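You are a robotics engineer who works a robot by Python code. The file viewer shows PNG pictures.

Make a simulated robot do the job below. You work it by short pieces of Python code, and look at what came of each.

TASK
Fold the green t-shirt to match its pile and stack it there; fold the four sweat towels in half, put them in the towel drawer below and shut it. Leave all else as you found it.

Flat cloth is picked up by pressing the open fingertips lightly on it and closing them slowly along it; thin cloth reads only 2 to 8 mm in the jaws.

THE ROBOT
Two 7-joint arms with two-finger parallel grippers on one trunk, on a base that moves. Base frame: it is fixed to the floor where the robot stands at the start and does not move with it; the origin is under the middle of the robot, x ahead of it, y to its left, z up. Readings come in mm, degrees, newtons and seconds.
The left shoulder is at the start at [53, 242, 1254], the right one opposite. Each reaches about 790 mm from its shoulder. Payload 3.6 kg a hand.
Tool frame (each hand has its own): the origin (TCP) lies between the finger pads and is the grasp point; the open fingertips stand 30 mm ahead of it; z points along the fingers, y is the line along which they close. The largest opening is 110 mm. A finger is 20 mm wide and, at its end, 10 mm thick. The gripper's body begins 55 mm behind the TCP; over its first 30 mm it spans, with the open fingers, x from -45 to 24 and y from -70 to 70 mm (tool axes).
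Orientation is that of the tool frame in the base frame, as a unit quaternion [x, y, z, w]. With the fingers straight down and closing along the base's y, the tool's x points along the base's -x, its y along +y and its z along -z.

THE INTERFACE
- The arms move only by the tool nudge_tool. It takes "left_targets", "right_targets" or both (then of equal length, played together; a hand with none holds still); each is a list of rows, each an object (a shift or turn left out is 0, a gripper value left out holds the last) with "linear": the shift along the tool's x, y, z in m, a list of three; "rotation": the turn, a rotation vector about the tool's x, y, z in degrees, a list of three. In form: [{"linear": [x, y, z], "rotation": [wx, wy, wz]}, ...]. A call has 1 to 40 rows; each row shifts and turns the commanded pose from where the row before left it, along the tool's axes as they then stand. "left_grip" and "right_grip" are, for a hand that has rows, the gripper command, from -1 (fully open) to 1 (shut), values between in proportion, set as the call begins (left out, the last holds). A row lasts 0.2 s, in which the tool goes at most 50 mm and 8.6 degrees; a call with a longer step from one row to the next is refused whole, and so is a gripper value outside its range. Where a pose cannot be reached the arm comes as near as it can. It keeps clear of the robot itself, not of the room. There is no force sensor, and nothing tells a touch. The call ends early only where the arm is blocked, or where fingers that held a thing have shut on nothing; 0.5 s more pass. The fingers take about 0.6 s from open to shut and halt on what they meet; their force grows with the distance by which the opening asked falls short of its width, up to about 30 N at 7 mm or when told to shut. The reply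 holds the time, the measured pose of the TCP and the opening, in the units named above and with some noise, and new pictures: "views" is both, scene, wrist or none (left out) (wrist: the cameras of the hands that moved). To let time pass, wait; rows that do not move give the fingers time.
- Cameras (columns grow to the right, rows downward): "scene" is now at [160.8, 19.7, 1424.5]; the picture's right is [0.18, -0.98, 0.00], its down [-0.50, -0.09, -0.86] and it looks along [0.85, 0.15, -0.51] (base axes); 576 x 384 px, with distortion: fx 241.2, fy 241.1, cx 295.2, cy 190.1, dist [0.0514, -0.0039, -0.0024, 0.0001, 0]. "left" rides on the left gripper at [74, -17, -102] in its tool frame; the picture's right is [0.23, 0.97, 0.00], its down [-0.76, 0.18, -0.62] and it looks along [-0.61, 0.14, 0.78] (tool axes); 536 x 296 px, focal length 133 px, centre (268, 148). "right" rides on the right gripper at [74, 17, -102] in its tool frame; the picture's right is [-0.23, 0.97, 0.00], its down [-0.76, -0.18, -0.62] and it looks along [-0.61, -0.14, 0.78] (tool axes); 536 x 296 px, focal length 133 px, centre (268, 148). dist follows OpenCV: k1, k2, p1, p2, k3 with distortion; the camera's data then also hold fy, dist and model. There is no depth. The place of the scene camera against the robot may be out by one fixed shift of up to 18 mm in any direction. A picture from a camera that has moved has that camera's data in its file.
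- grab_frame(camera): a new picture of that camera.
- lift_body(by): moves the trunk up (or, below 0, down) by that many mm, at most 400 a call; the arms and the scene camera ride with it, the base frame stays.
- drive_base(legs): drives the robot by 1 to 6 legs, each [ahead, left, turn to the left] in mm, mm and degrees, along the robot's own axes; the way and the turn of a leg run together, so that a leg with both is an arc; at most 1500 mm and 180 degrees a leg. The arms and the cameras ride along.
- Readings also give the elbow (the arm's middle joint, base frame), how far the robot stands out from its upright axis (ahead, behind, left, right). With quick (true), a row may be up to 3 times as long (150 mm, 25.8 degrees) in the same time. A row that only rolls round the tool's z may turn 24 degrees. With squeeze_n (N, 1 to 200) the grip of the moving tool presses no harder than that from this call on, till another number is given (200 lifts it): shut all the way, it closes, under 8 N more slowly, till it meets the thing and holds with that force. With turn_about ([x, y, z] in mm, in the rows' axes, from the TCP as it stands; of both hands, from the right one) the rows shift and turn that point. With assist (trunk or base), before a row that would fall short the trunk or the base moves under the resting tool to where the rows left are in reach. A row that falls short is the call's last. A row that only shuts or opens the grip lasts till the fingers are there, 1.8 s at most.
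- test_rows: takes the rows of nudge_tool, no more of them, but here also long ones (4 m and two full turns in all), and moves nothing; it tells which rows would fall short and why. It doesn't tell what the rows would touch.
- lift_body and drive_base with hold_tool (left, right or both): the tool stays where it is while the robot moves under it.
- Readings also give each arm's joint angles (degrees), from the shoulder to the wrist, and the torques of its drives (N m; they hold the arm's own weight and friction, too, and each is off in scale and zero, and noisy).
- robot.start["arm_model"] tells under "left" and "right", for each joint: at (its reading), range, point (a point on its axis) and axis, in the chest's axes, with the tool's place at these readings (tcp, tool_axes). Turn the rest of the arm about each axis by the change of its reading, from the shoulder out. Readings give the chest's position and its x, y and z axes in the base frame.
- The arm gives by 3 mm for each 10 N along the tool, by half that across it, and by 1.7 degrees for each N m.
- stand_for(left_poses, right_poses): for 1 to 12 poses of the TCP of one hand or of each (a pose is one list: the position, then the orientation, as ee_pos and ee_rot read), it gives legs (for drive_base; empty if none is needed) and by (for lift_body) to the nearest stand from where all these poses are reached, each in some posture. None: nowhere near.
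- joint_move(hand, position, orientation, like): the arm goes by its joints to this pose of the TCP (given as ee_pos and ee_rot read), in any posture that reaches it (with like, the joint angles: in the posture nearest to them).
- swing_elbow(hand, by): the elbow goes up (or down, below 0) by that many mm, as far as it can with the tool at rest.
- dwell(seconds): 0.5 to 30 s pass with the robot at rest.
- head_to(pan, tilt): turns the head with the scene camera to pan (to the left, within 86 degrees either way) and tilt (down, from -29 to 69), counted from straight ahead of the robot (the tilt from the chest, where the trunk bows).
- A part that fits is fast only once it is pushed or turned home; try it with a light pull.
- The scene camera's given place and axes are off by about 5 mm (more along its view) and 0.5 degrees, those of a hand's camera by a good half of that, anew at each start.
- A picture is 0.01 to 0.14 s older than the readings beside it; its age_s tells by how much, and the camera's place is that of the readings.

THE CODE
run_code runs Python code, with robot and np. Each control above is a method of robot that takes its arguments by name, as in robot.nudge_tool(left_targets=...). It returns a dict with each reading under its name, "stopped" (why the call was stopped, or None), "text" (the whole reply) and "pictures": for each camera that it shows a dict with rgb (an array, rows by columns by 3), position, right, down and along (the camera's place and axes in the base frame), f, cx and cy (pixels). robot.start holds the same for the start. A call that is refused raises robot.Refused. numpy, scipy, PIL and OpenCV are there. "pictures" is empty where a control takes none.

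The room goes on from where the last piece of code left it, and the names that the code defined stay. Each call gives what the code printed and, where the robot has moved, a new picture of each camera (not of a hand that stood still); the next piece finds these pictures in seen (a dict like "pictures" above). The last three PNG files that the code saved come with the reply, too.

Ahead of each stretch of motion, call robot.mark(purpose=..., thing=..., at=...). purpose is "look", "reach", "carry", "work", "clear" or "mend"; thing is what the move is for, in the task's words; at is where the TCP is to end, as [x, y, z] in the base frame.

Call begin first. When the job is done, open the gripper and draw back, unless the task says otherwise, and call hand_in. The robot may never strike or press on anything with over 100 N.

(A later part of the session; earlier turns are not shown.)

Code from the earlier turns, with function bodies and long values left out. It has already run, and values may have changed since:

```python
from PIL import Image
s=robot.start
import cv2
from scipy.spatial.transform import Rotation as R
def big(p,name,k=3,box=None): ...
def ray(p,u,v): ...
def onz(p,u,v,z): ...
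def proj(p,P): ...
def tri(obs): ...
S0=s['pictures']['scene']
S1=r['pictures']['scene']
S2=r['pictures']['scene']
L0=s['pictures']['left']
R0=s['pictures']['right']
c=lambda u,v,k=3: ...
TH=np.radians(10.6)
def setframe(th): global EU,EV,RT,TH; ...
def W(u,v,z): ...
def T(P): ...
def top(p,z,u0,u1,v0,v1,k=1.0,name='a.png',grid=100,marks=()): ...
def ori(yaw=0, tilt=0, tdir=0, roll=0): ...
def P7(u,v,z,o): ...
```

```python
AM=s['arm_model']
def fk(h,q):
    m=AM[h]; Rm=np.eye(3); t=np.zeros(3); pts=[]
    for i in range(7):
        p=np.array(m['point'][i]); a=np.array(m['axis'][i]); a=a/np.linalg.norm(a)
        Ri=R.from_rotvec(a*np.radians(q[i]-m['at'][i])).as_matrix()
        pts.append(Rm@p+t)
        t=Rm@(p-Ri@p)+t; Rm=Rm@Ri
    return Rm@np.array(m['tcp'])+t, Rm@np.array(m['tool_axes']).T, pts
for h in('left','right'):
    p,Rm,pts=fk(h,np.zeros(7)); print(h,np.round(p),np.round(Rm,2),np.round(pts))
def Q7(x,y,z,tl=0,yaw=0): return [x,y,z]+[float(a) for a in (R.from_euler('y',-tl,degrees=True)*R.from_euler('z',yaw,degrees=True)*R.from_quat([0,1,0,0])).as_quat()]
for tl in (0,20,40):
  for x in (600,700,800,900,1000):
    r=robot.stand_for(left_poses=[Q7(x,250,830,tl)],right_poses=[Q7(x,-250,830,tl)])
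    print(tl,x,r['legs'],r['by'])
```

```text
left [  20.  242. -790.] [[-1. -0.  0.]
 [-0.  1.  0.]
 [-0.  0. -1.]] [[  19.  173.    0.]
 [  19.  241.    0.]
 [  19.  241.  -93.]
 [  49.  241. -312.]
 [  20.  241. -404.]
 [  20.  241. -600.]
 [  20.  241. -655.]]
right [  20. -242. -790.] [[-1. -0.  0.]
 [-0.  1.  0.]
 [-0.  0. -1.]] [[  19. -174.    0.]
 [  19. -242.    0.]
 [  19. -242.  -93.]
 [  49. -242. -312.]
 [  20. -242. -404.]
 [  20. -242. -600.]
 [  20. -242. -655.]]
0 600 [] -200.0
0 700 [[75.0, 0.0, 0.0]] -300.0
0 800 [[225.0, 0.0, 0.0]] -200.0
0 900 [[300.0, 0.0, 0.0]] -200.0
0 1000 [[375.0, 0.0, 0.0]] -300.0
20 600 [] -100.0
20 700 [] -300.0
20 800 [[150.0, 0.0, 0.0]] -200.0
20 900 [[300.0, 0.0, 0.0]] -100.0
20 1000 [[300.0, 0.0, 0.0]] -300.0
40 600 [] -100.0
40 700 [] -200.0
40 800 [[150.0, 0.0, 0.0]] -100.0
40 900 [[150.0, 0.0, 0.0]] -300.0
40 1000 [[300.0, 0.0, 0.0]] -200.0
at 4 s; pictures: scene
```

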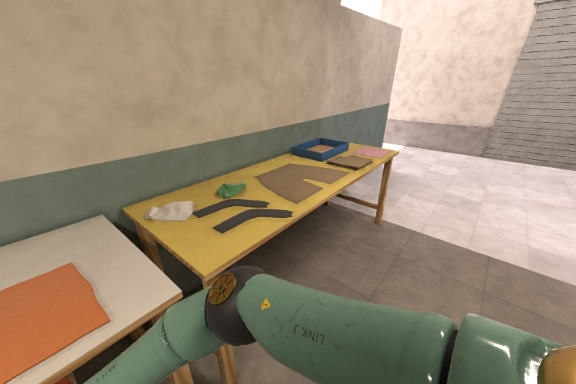

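```python
from scipy.spatial.transform import Slerp
from scipy.interpolate import PchipInterpolator
ST={'r':s}
CMD={}
def upd(r,sync=True):
    if 'left_ee_pos' in r:
        ST['r']=r
        if sync:
            for h in('left','right'): CMD[h]=(np.array(r[h+'_ee_pos'],float),R.from_quat(r[h+'_ee_rot']))
    return r
def show(r=None):
    r=r or ST['r']
    for h in('left','right'):
        o=R.from_quat(r[h+'_ee_rot']).as_matrix()
        print(h,'T',np.round(T(r[h+'_ee_pos']),1),'cmd',np.round(T(CMD[h][0]),1),'z',np.round(T(o[:,2]),2),'y',np.round(T(o[:,1]),2),'w',r[h+'_width'],'elb',np.round(T(r[h+'_elbow'])),'q',np.round(r[h+'_joint angles']))
    b=r['robot x, y, heading']
    print('base',np.round(T([b[0],b[1],0])[:2]),b[2],'chest',np.round(T(r['chest position'])),'pitch',round(np.degrees(np.arcsin(-r['chest axes'][0][2])),1),'out',r['stands out'],'trunk',r['trunk travel left (down, up)'],'stopped',r['stopped'],'t',r['time_s'])
def path(h,wps,smooth=True,N=200):
    # wps: list of (uvz, Rotation or None); returns dense poses, param evenly per waypoint
    P=[CMD[h][0]];O=[CMD[h][1]]
    for p,o in wps:
        P.append(W(*p) if p is not None else P[-1]); O.append(o if o is not None else O[-1])
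    return np.array(P),R.concatenate(O)
def plan(left=None,right=None,step=40,rstep=7.5,smooth=True,ease=True):
    hs={h:path(h,w) for h,w in(('left',left),('right',right)) if w}
    n=len(next(iter(hs.values()))[0])
    seg=np.zeros(n-1)+1e-3
    for P,O in hs.values():
        assert len(P)==n
        seg=np.maximum(seg,np.linalg.norm(np.diff(P,axis=0),axis=1)/step)
        seg=np.maximum(seg,np.degrees((O[:-1].inv()*O[1:]).magnitude())/rstep)
    t=np.r_[0,np.cumsum(seg)]
    m=max(1,int(np.ceil(t[-1])))
    while True:
        if ease and m>=4:
            w=np.ones(m); w[0]=0.55; w[-1]=0.45
        else: w=np.ones(m)
        ts=np.r_[0,np.cumsum(w)]/w.sum()*t[-1]; ts[-1]=t[-1]; ts=np.clip(ts,0,t[-1])
        out={};ok=True
        for h,(P,O) in hs.items():
            Ps=PchipInterpolator(t,P)(ts) if smooth and n>2 else np.stack([np.interp(ts,t,P[:,i]) for i in range(3)],1)
            Os=Slerp(t,O)(ts); rows=[]
            for i in range(m):
                d=Os[i].inv().apply(Ps[i+1]-Ps[i]); rv=np.degrees((Os[i].inv()*Os[i+1]).as_rotvec())
                if np.linalg.norm(d)>min(49.5,step*1.25) or np.linalg.norm(rv)>8.5: ok=False
                rows.append({'linear':[float(x)/1000 for x in d],'rotation':[float(x) for x in rv]})
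            out[h]=(rows,Ps,Os)
        if ok: return out
        m+=1
def gv(w): return float(np.clip(1-2*w/110,-1,1))
def move(left=None,right=None,lw=None,rw=None,step=40,rstep=7.5,smooth=True,ease=True,test=False,views='none',quiet=False,**kw):
    pl=plan(left,right,step,rstep,smooth,ease)
    m=len(next(iter(pl.values()))[0])
    if test:
        k=int(np.ceil(m/40)); idx=list(range(0,m,k))+[m]; a={}
        for h,(rows,Ps,Os) in pl.items():
            a[h+'_targets']=[{'linear':[float(x)/1000 for x in Os[i].inv().apply(Ps[j]-Ps[i])],'rotation':[float(x) for x in np.degrees((Os[i].inv()*Os[j]).as_rotvec())]} for i,j in zip(idx[:-1],idx[1:])]
        r=robot.test_rows(**a); print(m,'rows:',r['text']); return r
    for i in range(0,m,40):
        a={h+'_targets':v[0][i:i+40] for h,v in pl.items()}
        if lw is not None: a['left_grip']=gv(lw)
        if rw is not None: a['right_grip']=gv(rw)
        r=robot.nudge_tool(views=views,**a,**kw); upd(r,False)
        j=min(i+40,m)
        for h,v in pl.items(): CMD[h]=(v[1][j],v[2][j])
        err=max(np.linalg.norm(CMD[h][0]-r[h+'_ee_pos']) for h in pl)
        if r['stopped'] or err>15:
            print('!! STOP',r['stopped'],'err',round(err,1)); print(r['text'][:600]); upd(r); show(r); raise RuntimeError('stopped')
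    if not quiet: show(r)
    return r
def mark(purpose,thing,uvz): robot.mark(purpose=purpose,thing=thing,at=[float(round(x)) for x in W(*uvz)])
upd(s)
def B(x,y,z): return tuple(T([x,y,z]))
o0=R.from_quat([0,1,0,0])
mark('reach','green t-shirt',B(400,300,980))
move(left=[(B(400,300,980),o0)],right=[(B(400,-300,980),o0)],test=True)
```

```text
10 rows: every row is in reach
at 4 s; pictures: scene
```

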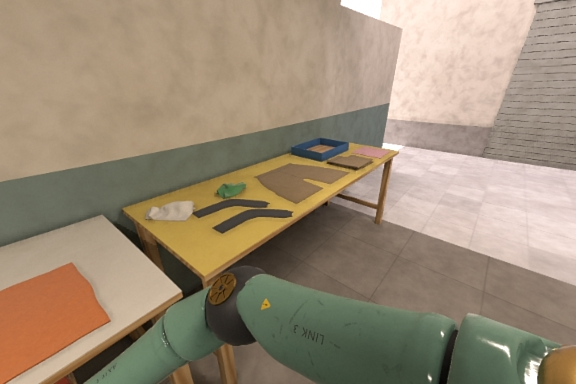

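```python
def drive_to(u,v,head=None,**kw):
    b=ST['r']['robot x, y, heading']; head=np.degrees(TH) if head is None else head
    d=W(u,v,0)[:2]-np.array(b[:2]); a=np.radians(b[2]); dt=head-b[2]
    # leg is a twist in the robot's own axes (arc)
    loc=np.array([[np.cos(a),np.sin(a)],[-np.sin(a),np.cos(a)]])@d
    w=np.radians(dt)
    if abs(w)>1e-4:
        V=np.array([[np.sin(w),-(1-np.cos(w))],[1-np.cos(w),np.sin(w)]])/w; loc=np.linalg.solve(V,loc)
    r=upd(robot.drive_base(legs=[[float(loc[0]),float(loc[1]),float(dt)]],**kw)); show(r); return r
mark('reach','green t-shirt',(700,1200,980))
move(left=[(B(380,300,980),o0)],right=[(B(380,-300,980),o0)])
r=drive_to(330,900)
r=upd(robot.head_to(pan=10,tilt=35)); S3=r['pictures']['scene']; big(S3,'a.png')
top(S3,800,650,1650,0,2100,0.8,'b.png');
```

```text
left T [428.  224.3 980.3] cmd [428.7 225.  980. ] z [-0.   -0.01 -1.  ] y [ 0.19  0.98 -0.01] w 109.9 elb [ 325.  408. 1370.] q [-47. 133.  22. 122. 109. -53.  72.]
right T [ 317.9 -364.3  980.5] cmd [ 318.3 -364.8  980. ] z [ 0.  0. -1.] y [0.18 0.98 0.  ] w 109.9 elb [ 116. -540. 1285.] q [ 112.   63. -127.  122. -118.   79. -145.]
base [ 1. -1.] -0.0 chest [  33.   -6. 1256.] pitch 5.3 out [440.0, 270.0, 540.0, 580.0] trunk [-369.0, 394.0] stopped None t 6.1
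left T [ 710.4 1197.3  980.9] cmd [ 710.4 1197.3  980.9] z [ 0.  0. -1.] y [0.01 1.   0.  ] w 109.9 elb [ 576. 1359. 1371.] q [-46. 134.  22. 122. 108. -53.  72.]
right T [708.  597.4 980.1] cmd [708.  597.4 980.1] z [ 0.  0. -1.] y [0. 1. 0.] w 109.9 elb [ 541.  389. 1285.] q [ 112.   63. -127.  122. -118.   79. -145.]
base [327. 899.] 10.6 chest [ 363.  899. 1256.] pitch 5.3 out [440.0, 300.0, 540.0, 580.0] trunk [-370.0, 393.0] stopped None t 11.2
at 13 s; pictures: scene, right, left, a.png, b.png
```

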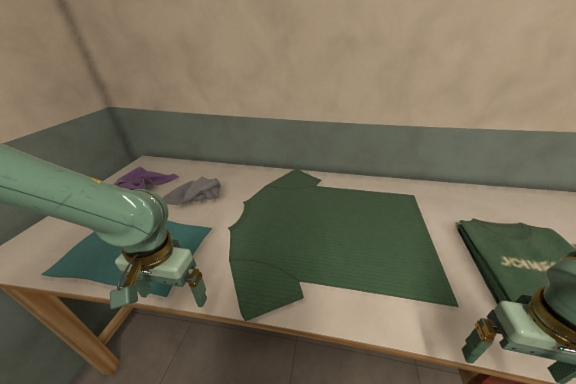

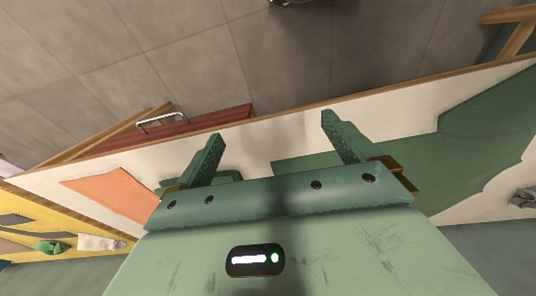

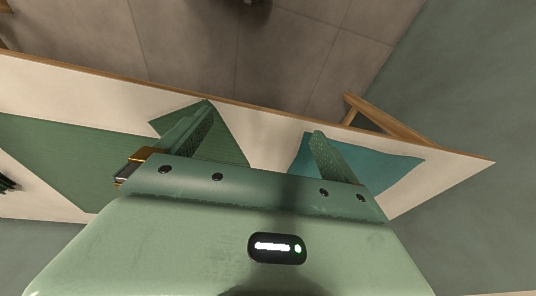

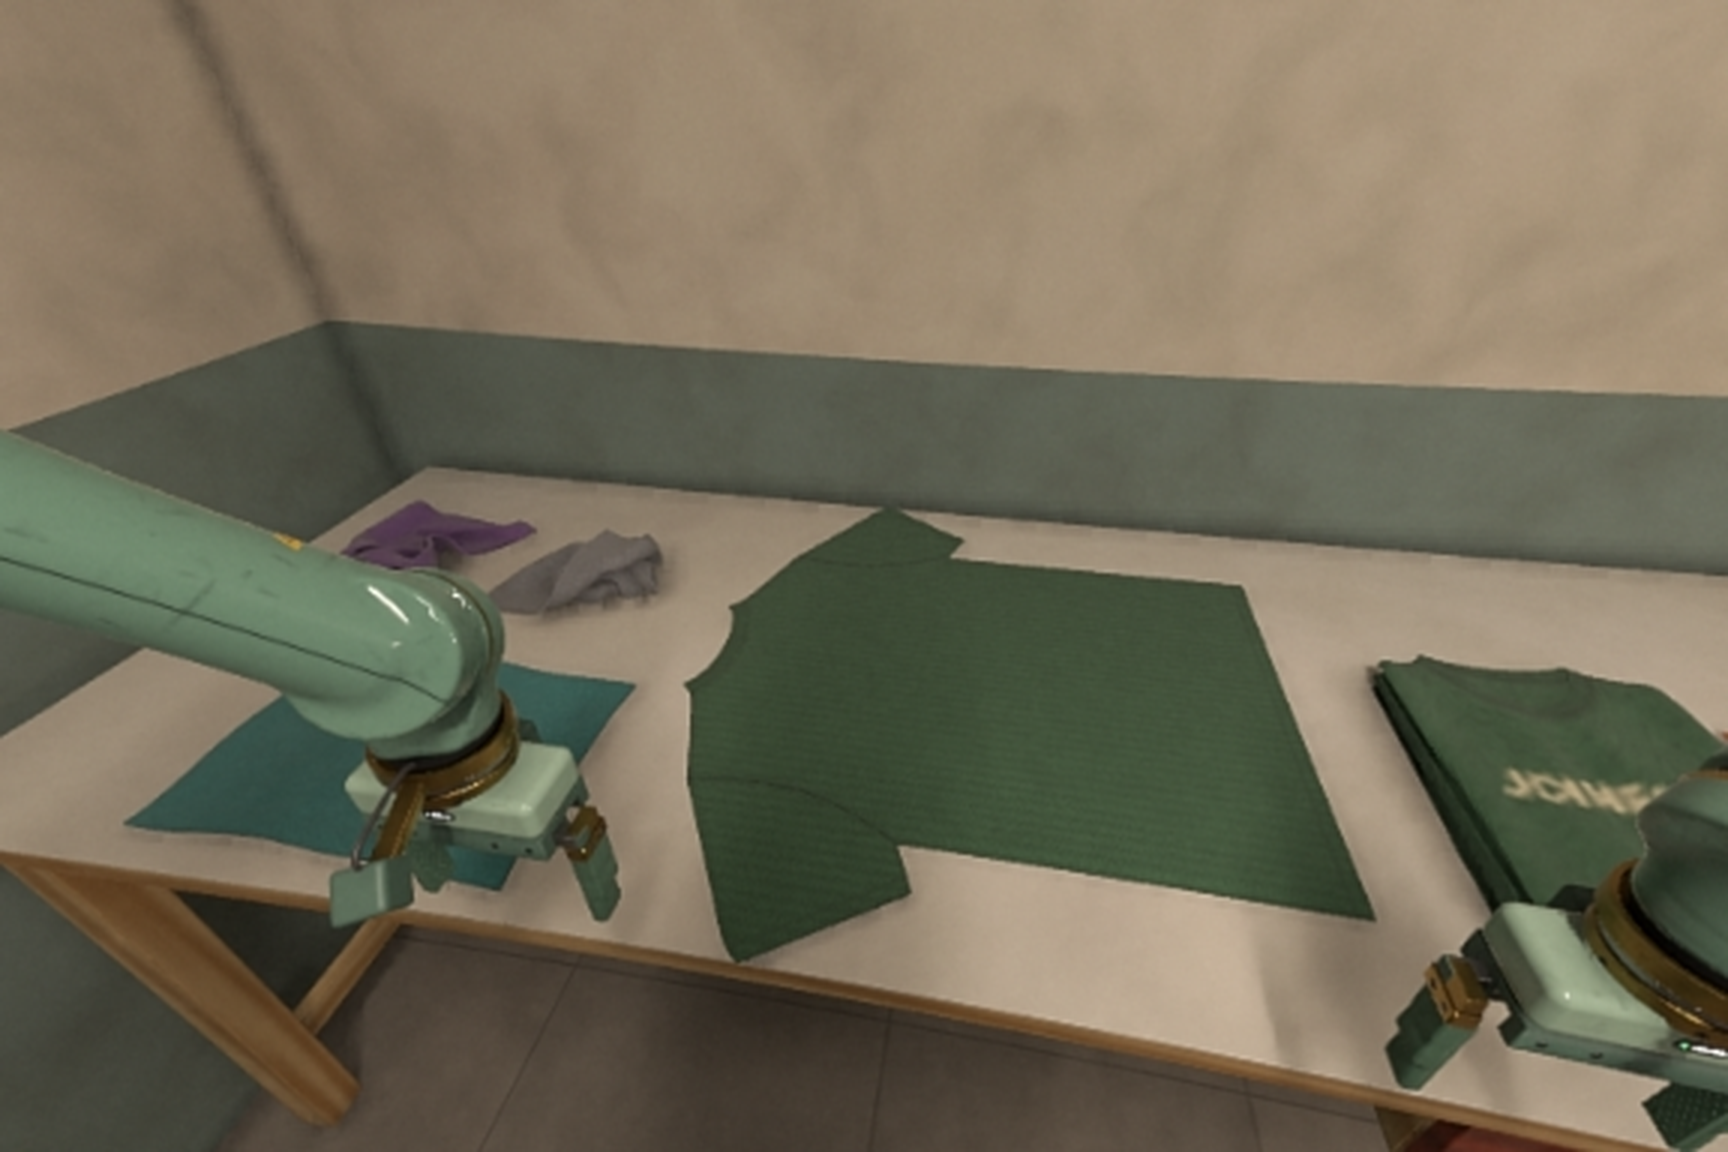

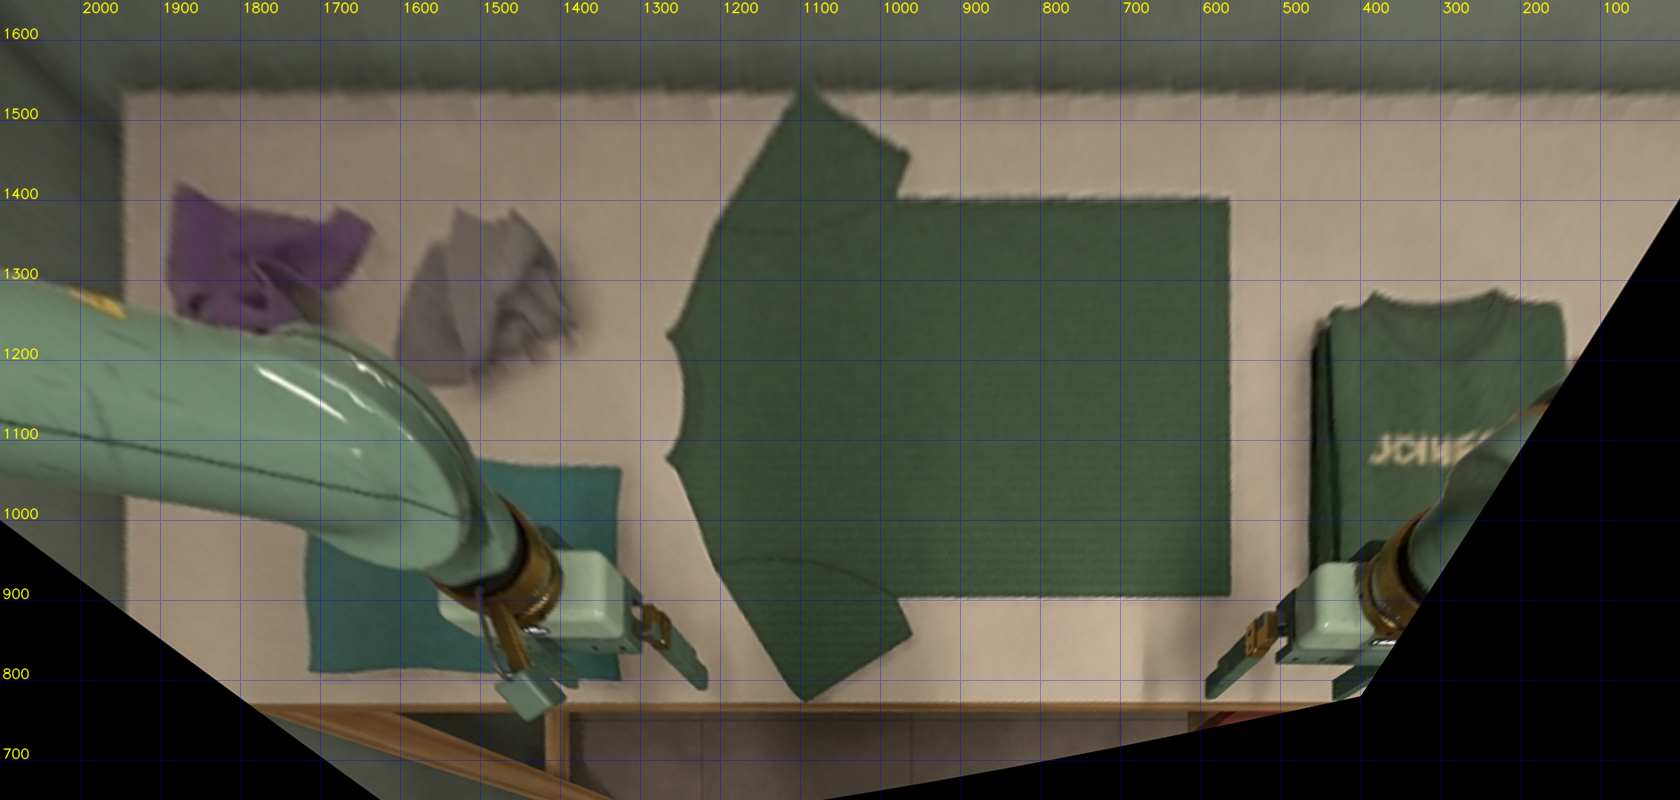

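```python
L3=seen['left']; R3=seen['right']
big(L3,'a.png',3); big(R3,'b.png',3)
a=top(L3,800,700,1300,500,1800,0.6,None,0); b=top(R3,800,700,1300,0,1300,0.6,None,0); c1=top(S3,800,700,1300,500,1800,0.6,None,0); c2=top(S3,800,700,1300,0,1300,0.6,None,0)
Image.fromarray(np.vstack([np.hstack([a,b]),np.hstack([c1,c2]),np.hstack([a//2+c1//2,b//2+c2//2])])).save('c.png')
```

```text
at 13 s; pictures: a.png, b.png, c.png
```

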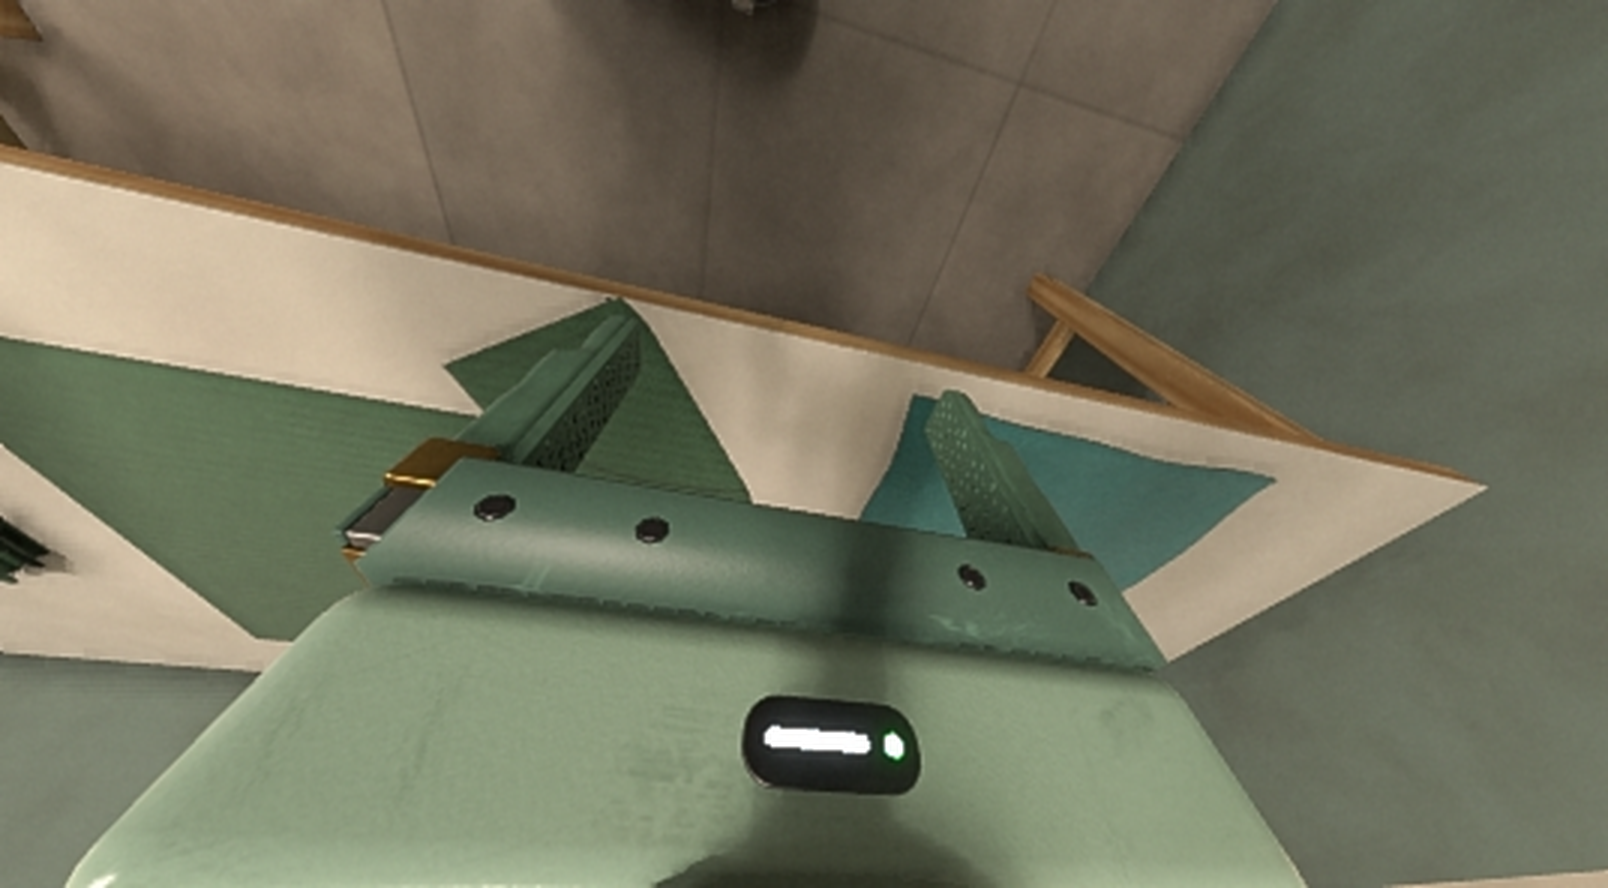

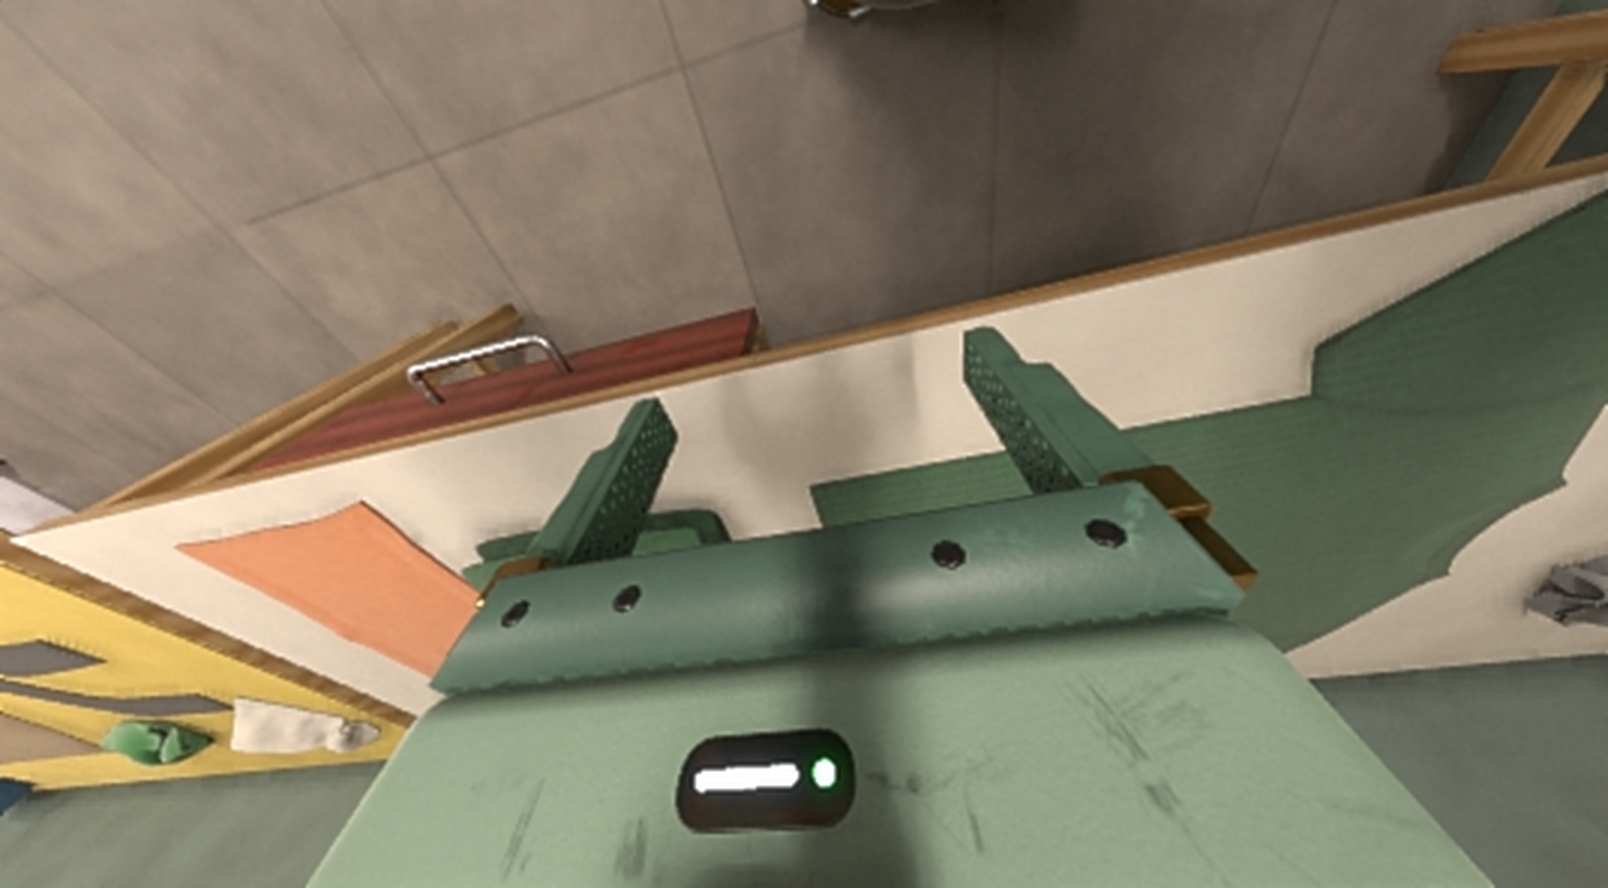

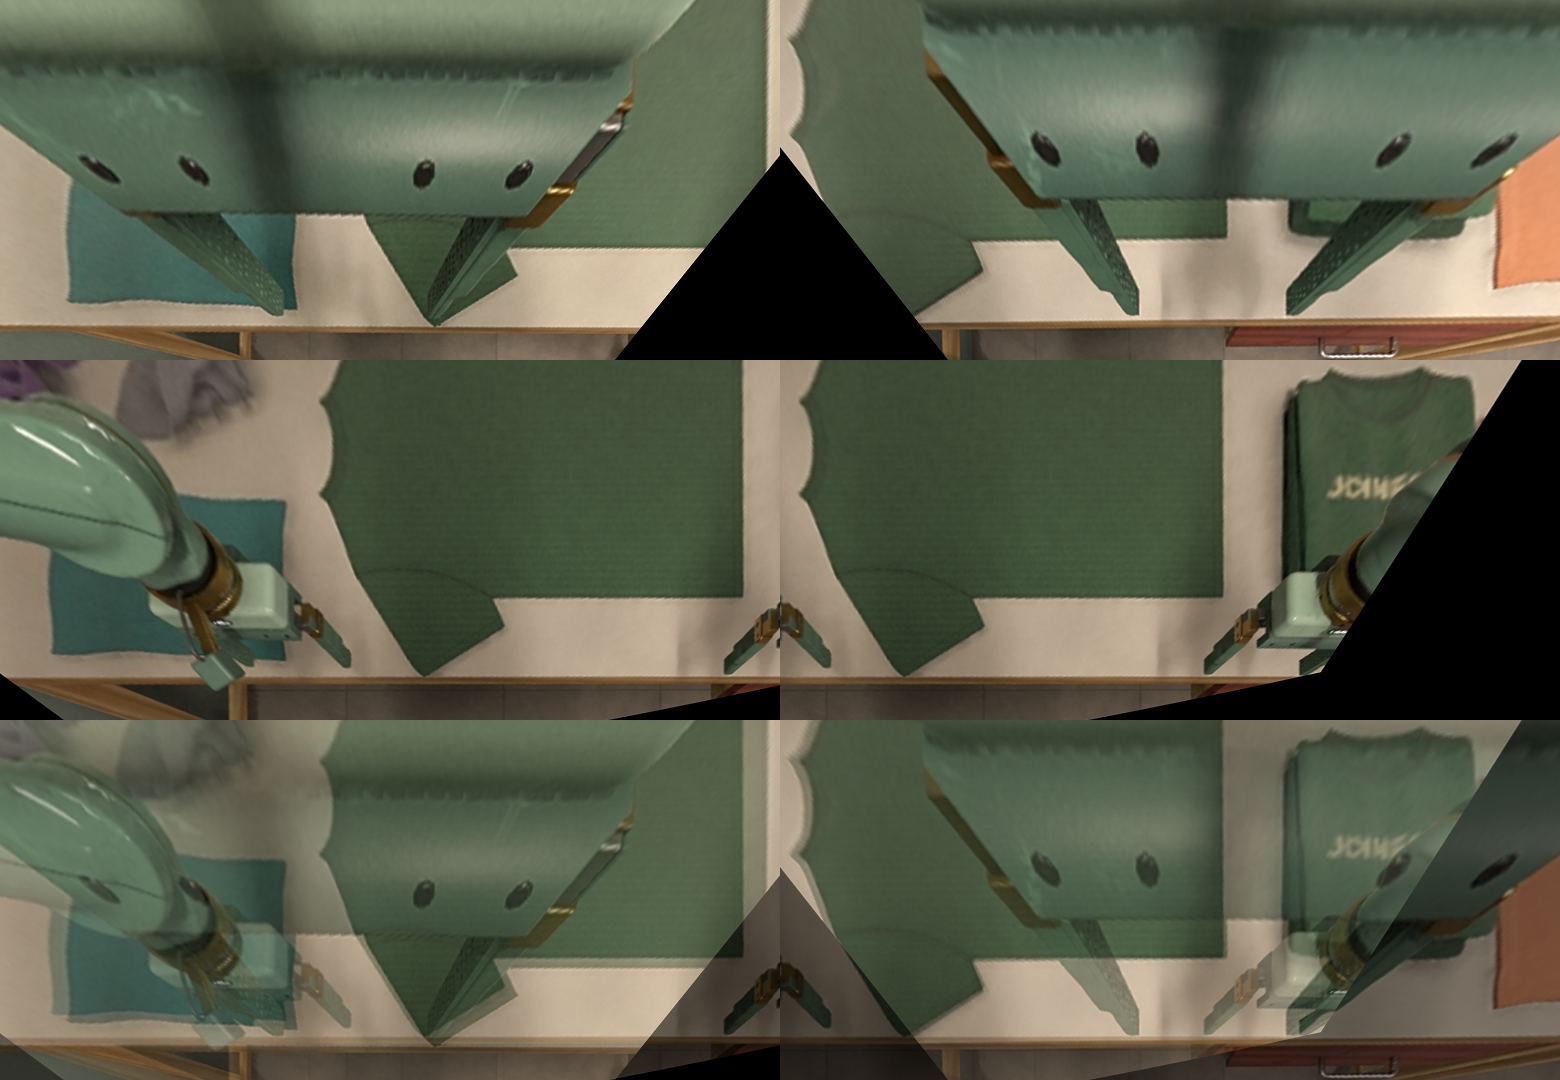

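```python
from scipy.optimize import least_squares
PICS={'S0':(S0,'scene',0),'S1':(S1,'scene',0),'S2':(S2,'scene',0),'S3':(S3,'scene',10.6),'L0':(L0,'left',0),'R0':(R0,'right',0),'L3':(L3,'left',10.6),'R3':(R3,'right',10.6)}
OBS={'S3':dict(hn=(1376,920),hf=(1243,587),an=(899,845),sln=(912,892),stn=(738,963),cn=(685,685),cf=(731,606),tnl=(124,823),tnr=(500,890),tfr=(635,685),af=(950,558),slf=(963,540),stf=(890,507),Tfl=(428,467)),
'L3':dict(sln=(444,365),stn=(617,296),hf=(256,638),tnr=(912,395),tnl=(1277,480),Tnl=(1488,487)),
'R3':dict(hn=(810,485),an=(1311,396),sln=(1315,346),cn=(1566,484),cf=(1450,574),onl=(362,501),onr=(175,547),Tnr=(12,540)),
'S0':dict(hn=(443,691),hf=(579,522),af=(355,520),slf=(376,509),stf=(333,491),cf=(93,569),onl=(772,737),onr=(986,731),ofl=(799,575),ofr=(955,573),Tnr=(1139,765),Tfr=(1027,494)),
'S1':dict(hn=(1011,698),hf=(1160,592),onl=(1320,914),ofl=(1406,741),ofr=(1701,847),onr=(1718,1124),stn=(731,610)),
'S2':dict(Tnr=(545,877),Tfr=(307,644),ofr=(216,787),onr=(330,962)),
'L0':dict(an=(1312,690),sln=(1332,675),stn=(1517,646),tfr=(1438,737),Tnr=(150,613))}
def corr(p,cam,x,head):
    i={'scene':0,'left':6,'right':12}[cam]; M=np.stack([p['right'],p['down'],p['along']],1)
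    q=dict(p); q['position']=np.array(p['position'],float)+M@x[i:i+3]
    if cam=='scene': q['position']=q['position']+R.from_euler('z',head,degrees=True).apply(x[18:21])
    M2=M@R.from_rotvec(np.radians(x[i+3:i+6])).as_matrix()
    q['right'],q['down'],q['along']=M2.T; return q
names=sorted({n for o in OBS.values() for n in o})
x0=[0]*21+[800]
for n in names:
    k=[k for k in OBS if n in OBS[k]][0]; x0+=list(onz(PICS[k][0],*c(*OBS[k][n]),800)[:2])
sig=np.array([4,4,6,.4,.4,.4]+[3,3,3,.3,.3,.3]*2+[9,9,9])
def res(x,pr=False):
    out=[x[:21]/sig]
    for k,o in OBS.items():
        p=corr(PICS[k][0],PICS[k][1],x,PICS[k][2])
        P=[[x[22+2*names.index(n)],x[23+2*names.index(n)],x[21]+(0 if n[0]=='T' else 2)] for n in o]
        e=proj(p,P)-np.array([c(*q) for q in o.values()])
        if pr: print(k,dict(zip(o,np.round(e,1).tolist())))
        out.append(e.ravel()/0.5)
    return np.concatenate(out)
sol=least_squares(res,np.array(x0,float),loss='soft_l1'); X=sol.x; res(X,True)
print(np.round(X[:22],2)); print('sd z',np.sqrt(np.linalg.inv(sol.jac.T@sol.jac)[21,21]))
for i,n in enumerate(names): print(n,np.round(T([X[22+2*i],X[23+2*i],0])[:2]))
```

```text
S3 {'hn': [0.1, -0.0], 'hf': [0.2, 0.0], 'an': [0.0, -0.0], 'sln': [-0.1, 1.0], 'stn': [0.2, 0.2], 'cn': [0.2, -0.2], 'cf': [-0.5, 0.5], 'tnl': [-0.2, -0.3], 'tnr': [0.2, -0.1], 'tfr': [0.2, -0.2], 'af': [0.6, -0.5], 'slf': [-0.0, 0.1], 'stf': [-0.0, 0.1], 'Tfl': [0.0, 0.0]}
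L3 {'sln': [0.3, -0.2], 'stn': [0.0, 0.6], 'hf': [3.4, -0.8], 'tnr': [0.2, -0.1], 'tnl': [-0.2, -0.3], 'Tnl': [-0.0, -0.0]}
R3 {'hn': [-0.0, 0.7], 'an': [0.0, -0.3], 'sln': [-0.0, 0.2], 'cn': [0.1, -0.2], 'cf': [-0.1, -0.0], 'onl': [-0.2, 0.1], 'onr': [0.6, -0.3], 'Tnr': [-0.2, -0.2]}
S0 {'hn': [-0.5, 0.5], 'hf': [-0.0, 0.3], 'af': [-0.7, 0.0], 'slf': [0.0, -0.1], 'stf': [0.0, -0.1], 'cf': [0.1, -0.5], 'onl': [-0.1, -0.0], 'onr': [0.2, 0.2], 'ofl': [-0.1, 0.3], 'ofr': [0.0, -0.0], 'Tnr': [-1.0, -0.5], 'Tfr': [0.0, -0.1]}
S1 {'hn': [0.2, 0.1], 'hf': [0.5, 0.2], 'onl': [-0.0, -0.2], 'ofl': [0.2, -0.2], 'ofr': [0.1, -0.1], 'onr': [-0.2, 0.0], 'stn': [0.1, 0.4]}
S2 {'Tnr': [-2.0, -0.4], 'Tfr': [-0.0, 0.1], 'ofr': [0.0, 0.2], 'onr': [0.9, -0.0]}
L0 {'an': [-0.1, 0.6], 'sln': [-0.6, 0.2], 'stn': [0.3, -0.2], 'tfr': [0.2, -0.1], 'Tnr': [-4.4, 0.7]}
[ 9.3000e-01  1.6300e+00 -7.5000e-01 -1.3000e-01 -5.0000e-02 -1.0000e-01
  1.8800e+00  3.4300e+00 -2.3000e-01 -4.9000e-01  5.7000e-01 -1.0000e-01
 -1.5200e+00 -1.5900e+00  1.4000e+00  3.6000e-01 -4.4000e-01  2.9000e-01
 -6.5000e+00 -8.5100e+00  2.0100e+00  8.0214e+02]
sd z 2.7764518691813334
Tfl [1513. 1926.]
Tfr [1522. -314.]
Tnl [ 761. 1925.]
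Tnr [ 767. -311.]
af [1390.  967.]
an [891. 967.]
cf [1213. 1254.]
cn [1062. 1254.]
hf [1383.  555.]
hn [896. 554.]
ofl [1190.  124.]
ofr [1199. -138.]
onl [809. 118.]
onr [ 818. -144.]
slf [1439.  954.]
sln [844. 948.]
stf [1520. 1084.]
stn [ 761. 1080.]
tfr [1051. 1312.]
tnl [ 799. 1699.]
tnr [ 789. 1311.]
at 13 s; pictures: none, as the robot has not moved
```

```python
def cp(p,cam,head=None): return corr(p,cam,X,ST['r']['robot x, y, heading'][2] if head is None else head)
S0c=cp(S0,'scene',0); S1c=cp(S1,'scene',0); S3c=cp(S3,'scene',10.6); R3c=cp(R3,'right')
ims=[]
for z in (835,850):
    ims.append(np.hstack([ (top(p,z,820,1320,120,520,1.2,'t.png',50), np.array(Image.open('t.png')))[1] for p in (S0c,S1c,S3c)]))
Image.fromarray(np.vstack(ims)).save('a.png')
big(S0,'b.png',10,(160,170,280,245))
big(S3,'c.png',8,(440,200,576,330))
```

```text
at 13 s; pictures: a.png, b.png, c.png
```

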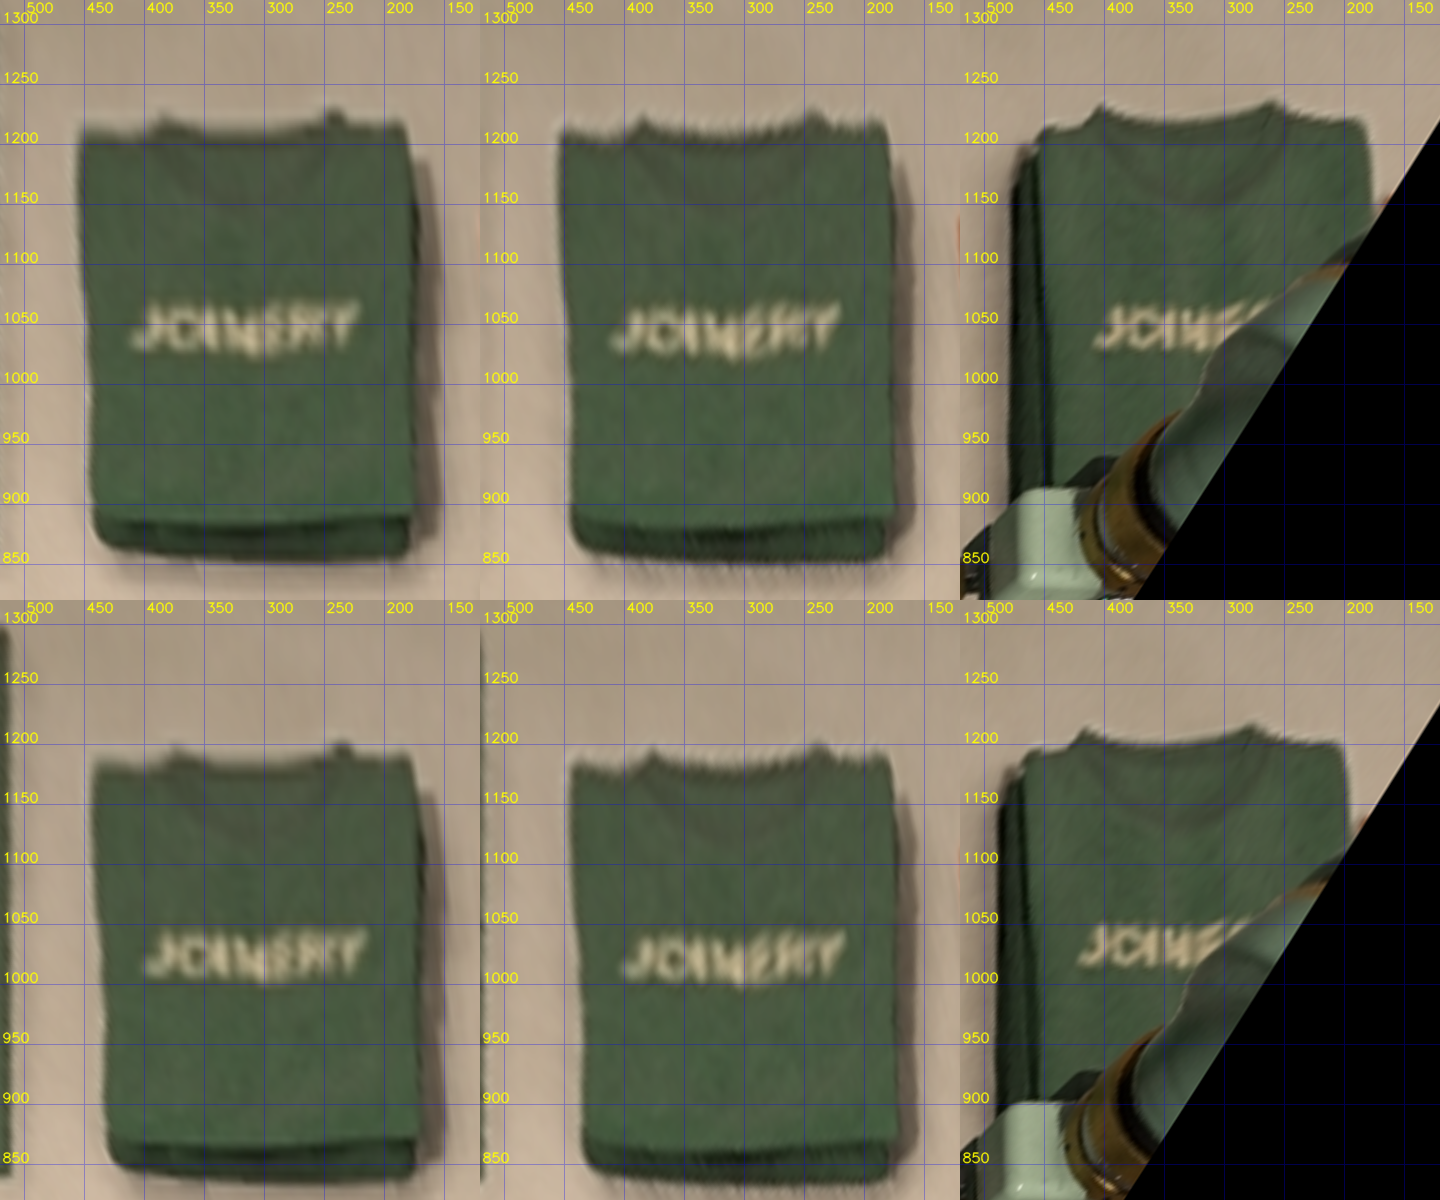

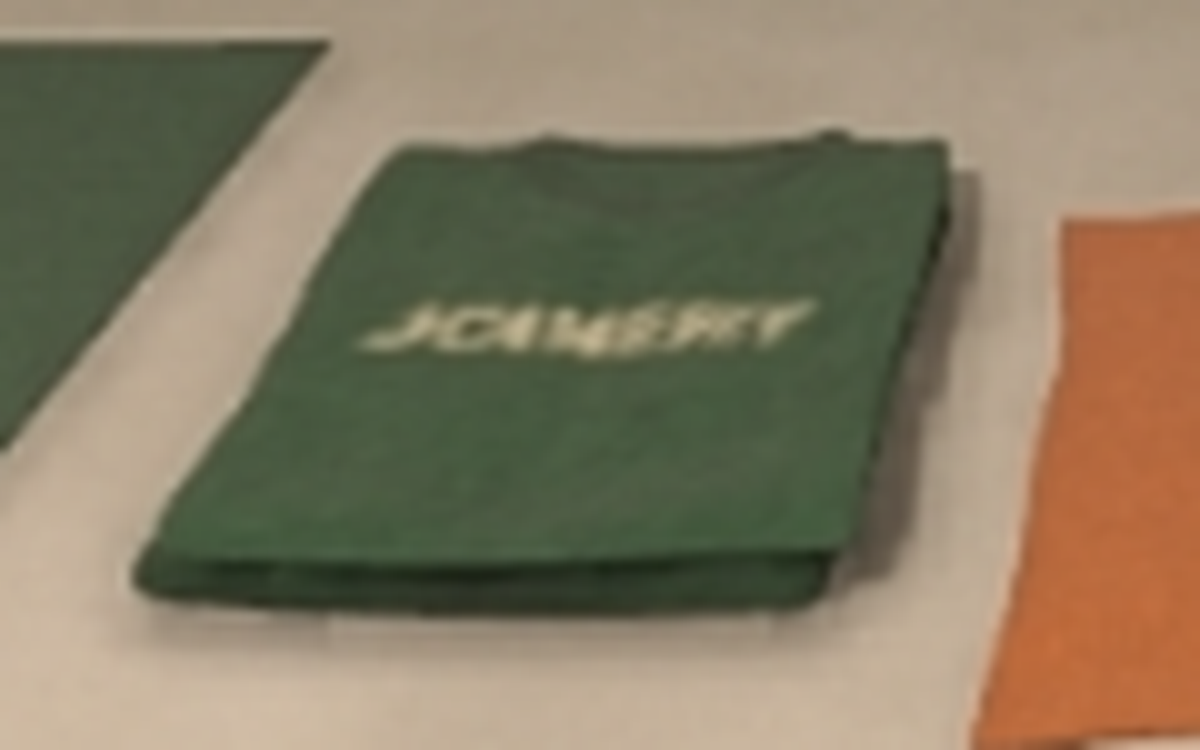

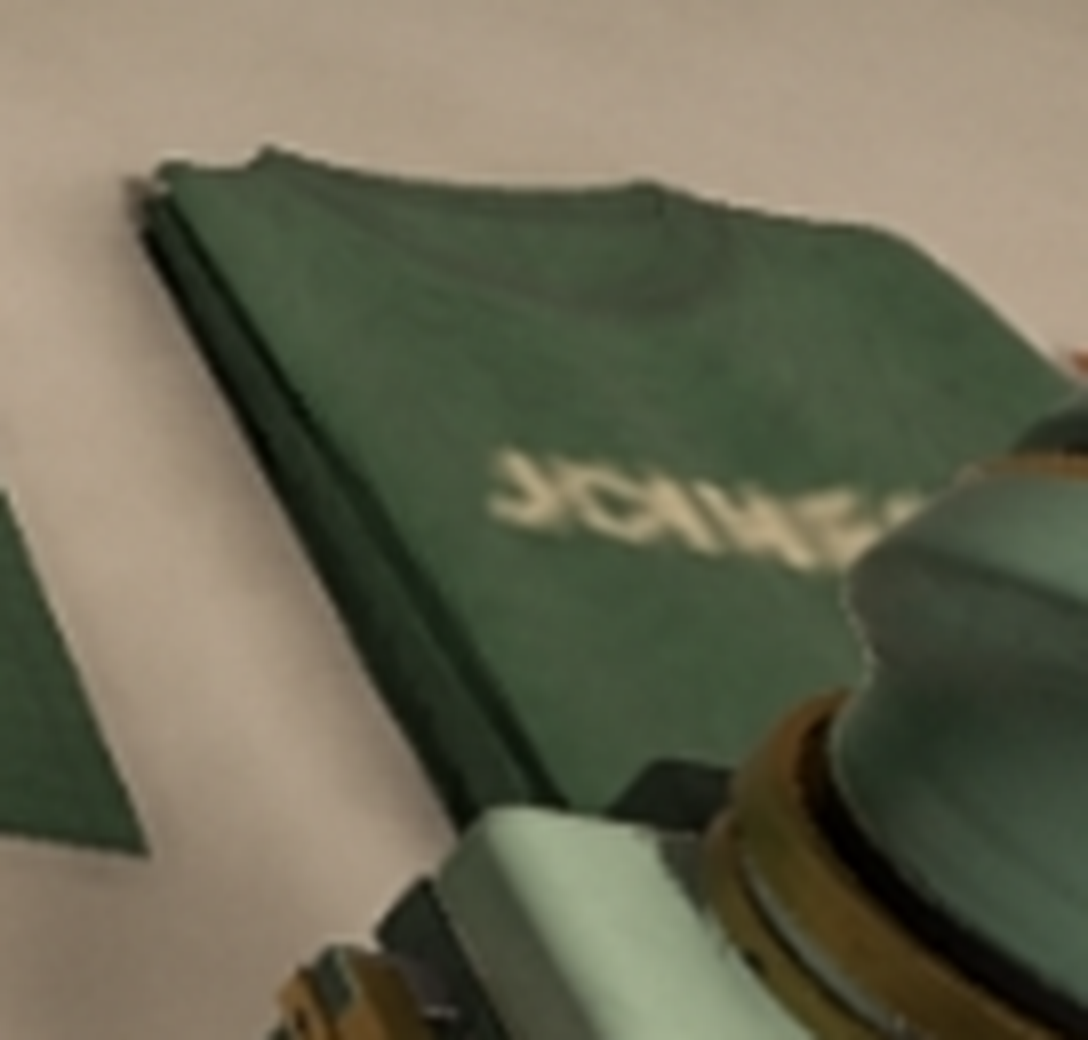

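```python
mark('look','table edge in front of the green t-shirt',(710,1197,980))
r=upd(robot.head_to(pan=0,tilt=69)); S4=cp(r['pictures']['scene'],'scene'); big(S4,'a.png')
print(T(S4['position']))
```

```text
[ 438.8601351   889.86246319 1367.01382904]
at 14 s; pictures: scene, a.png
```

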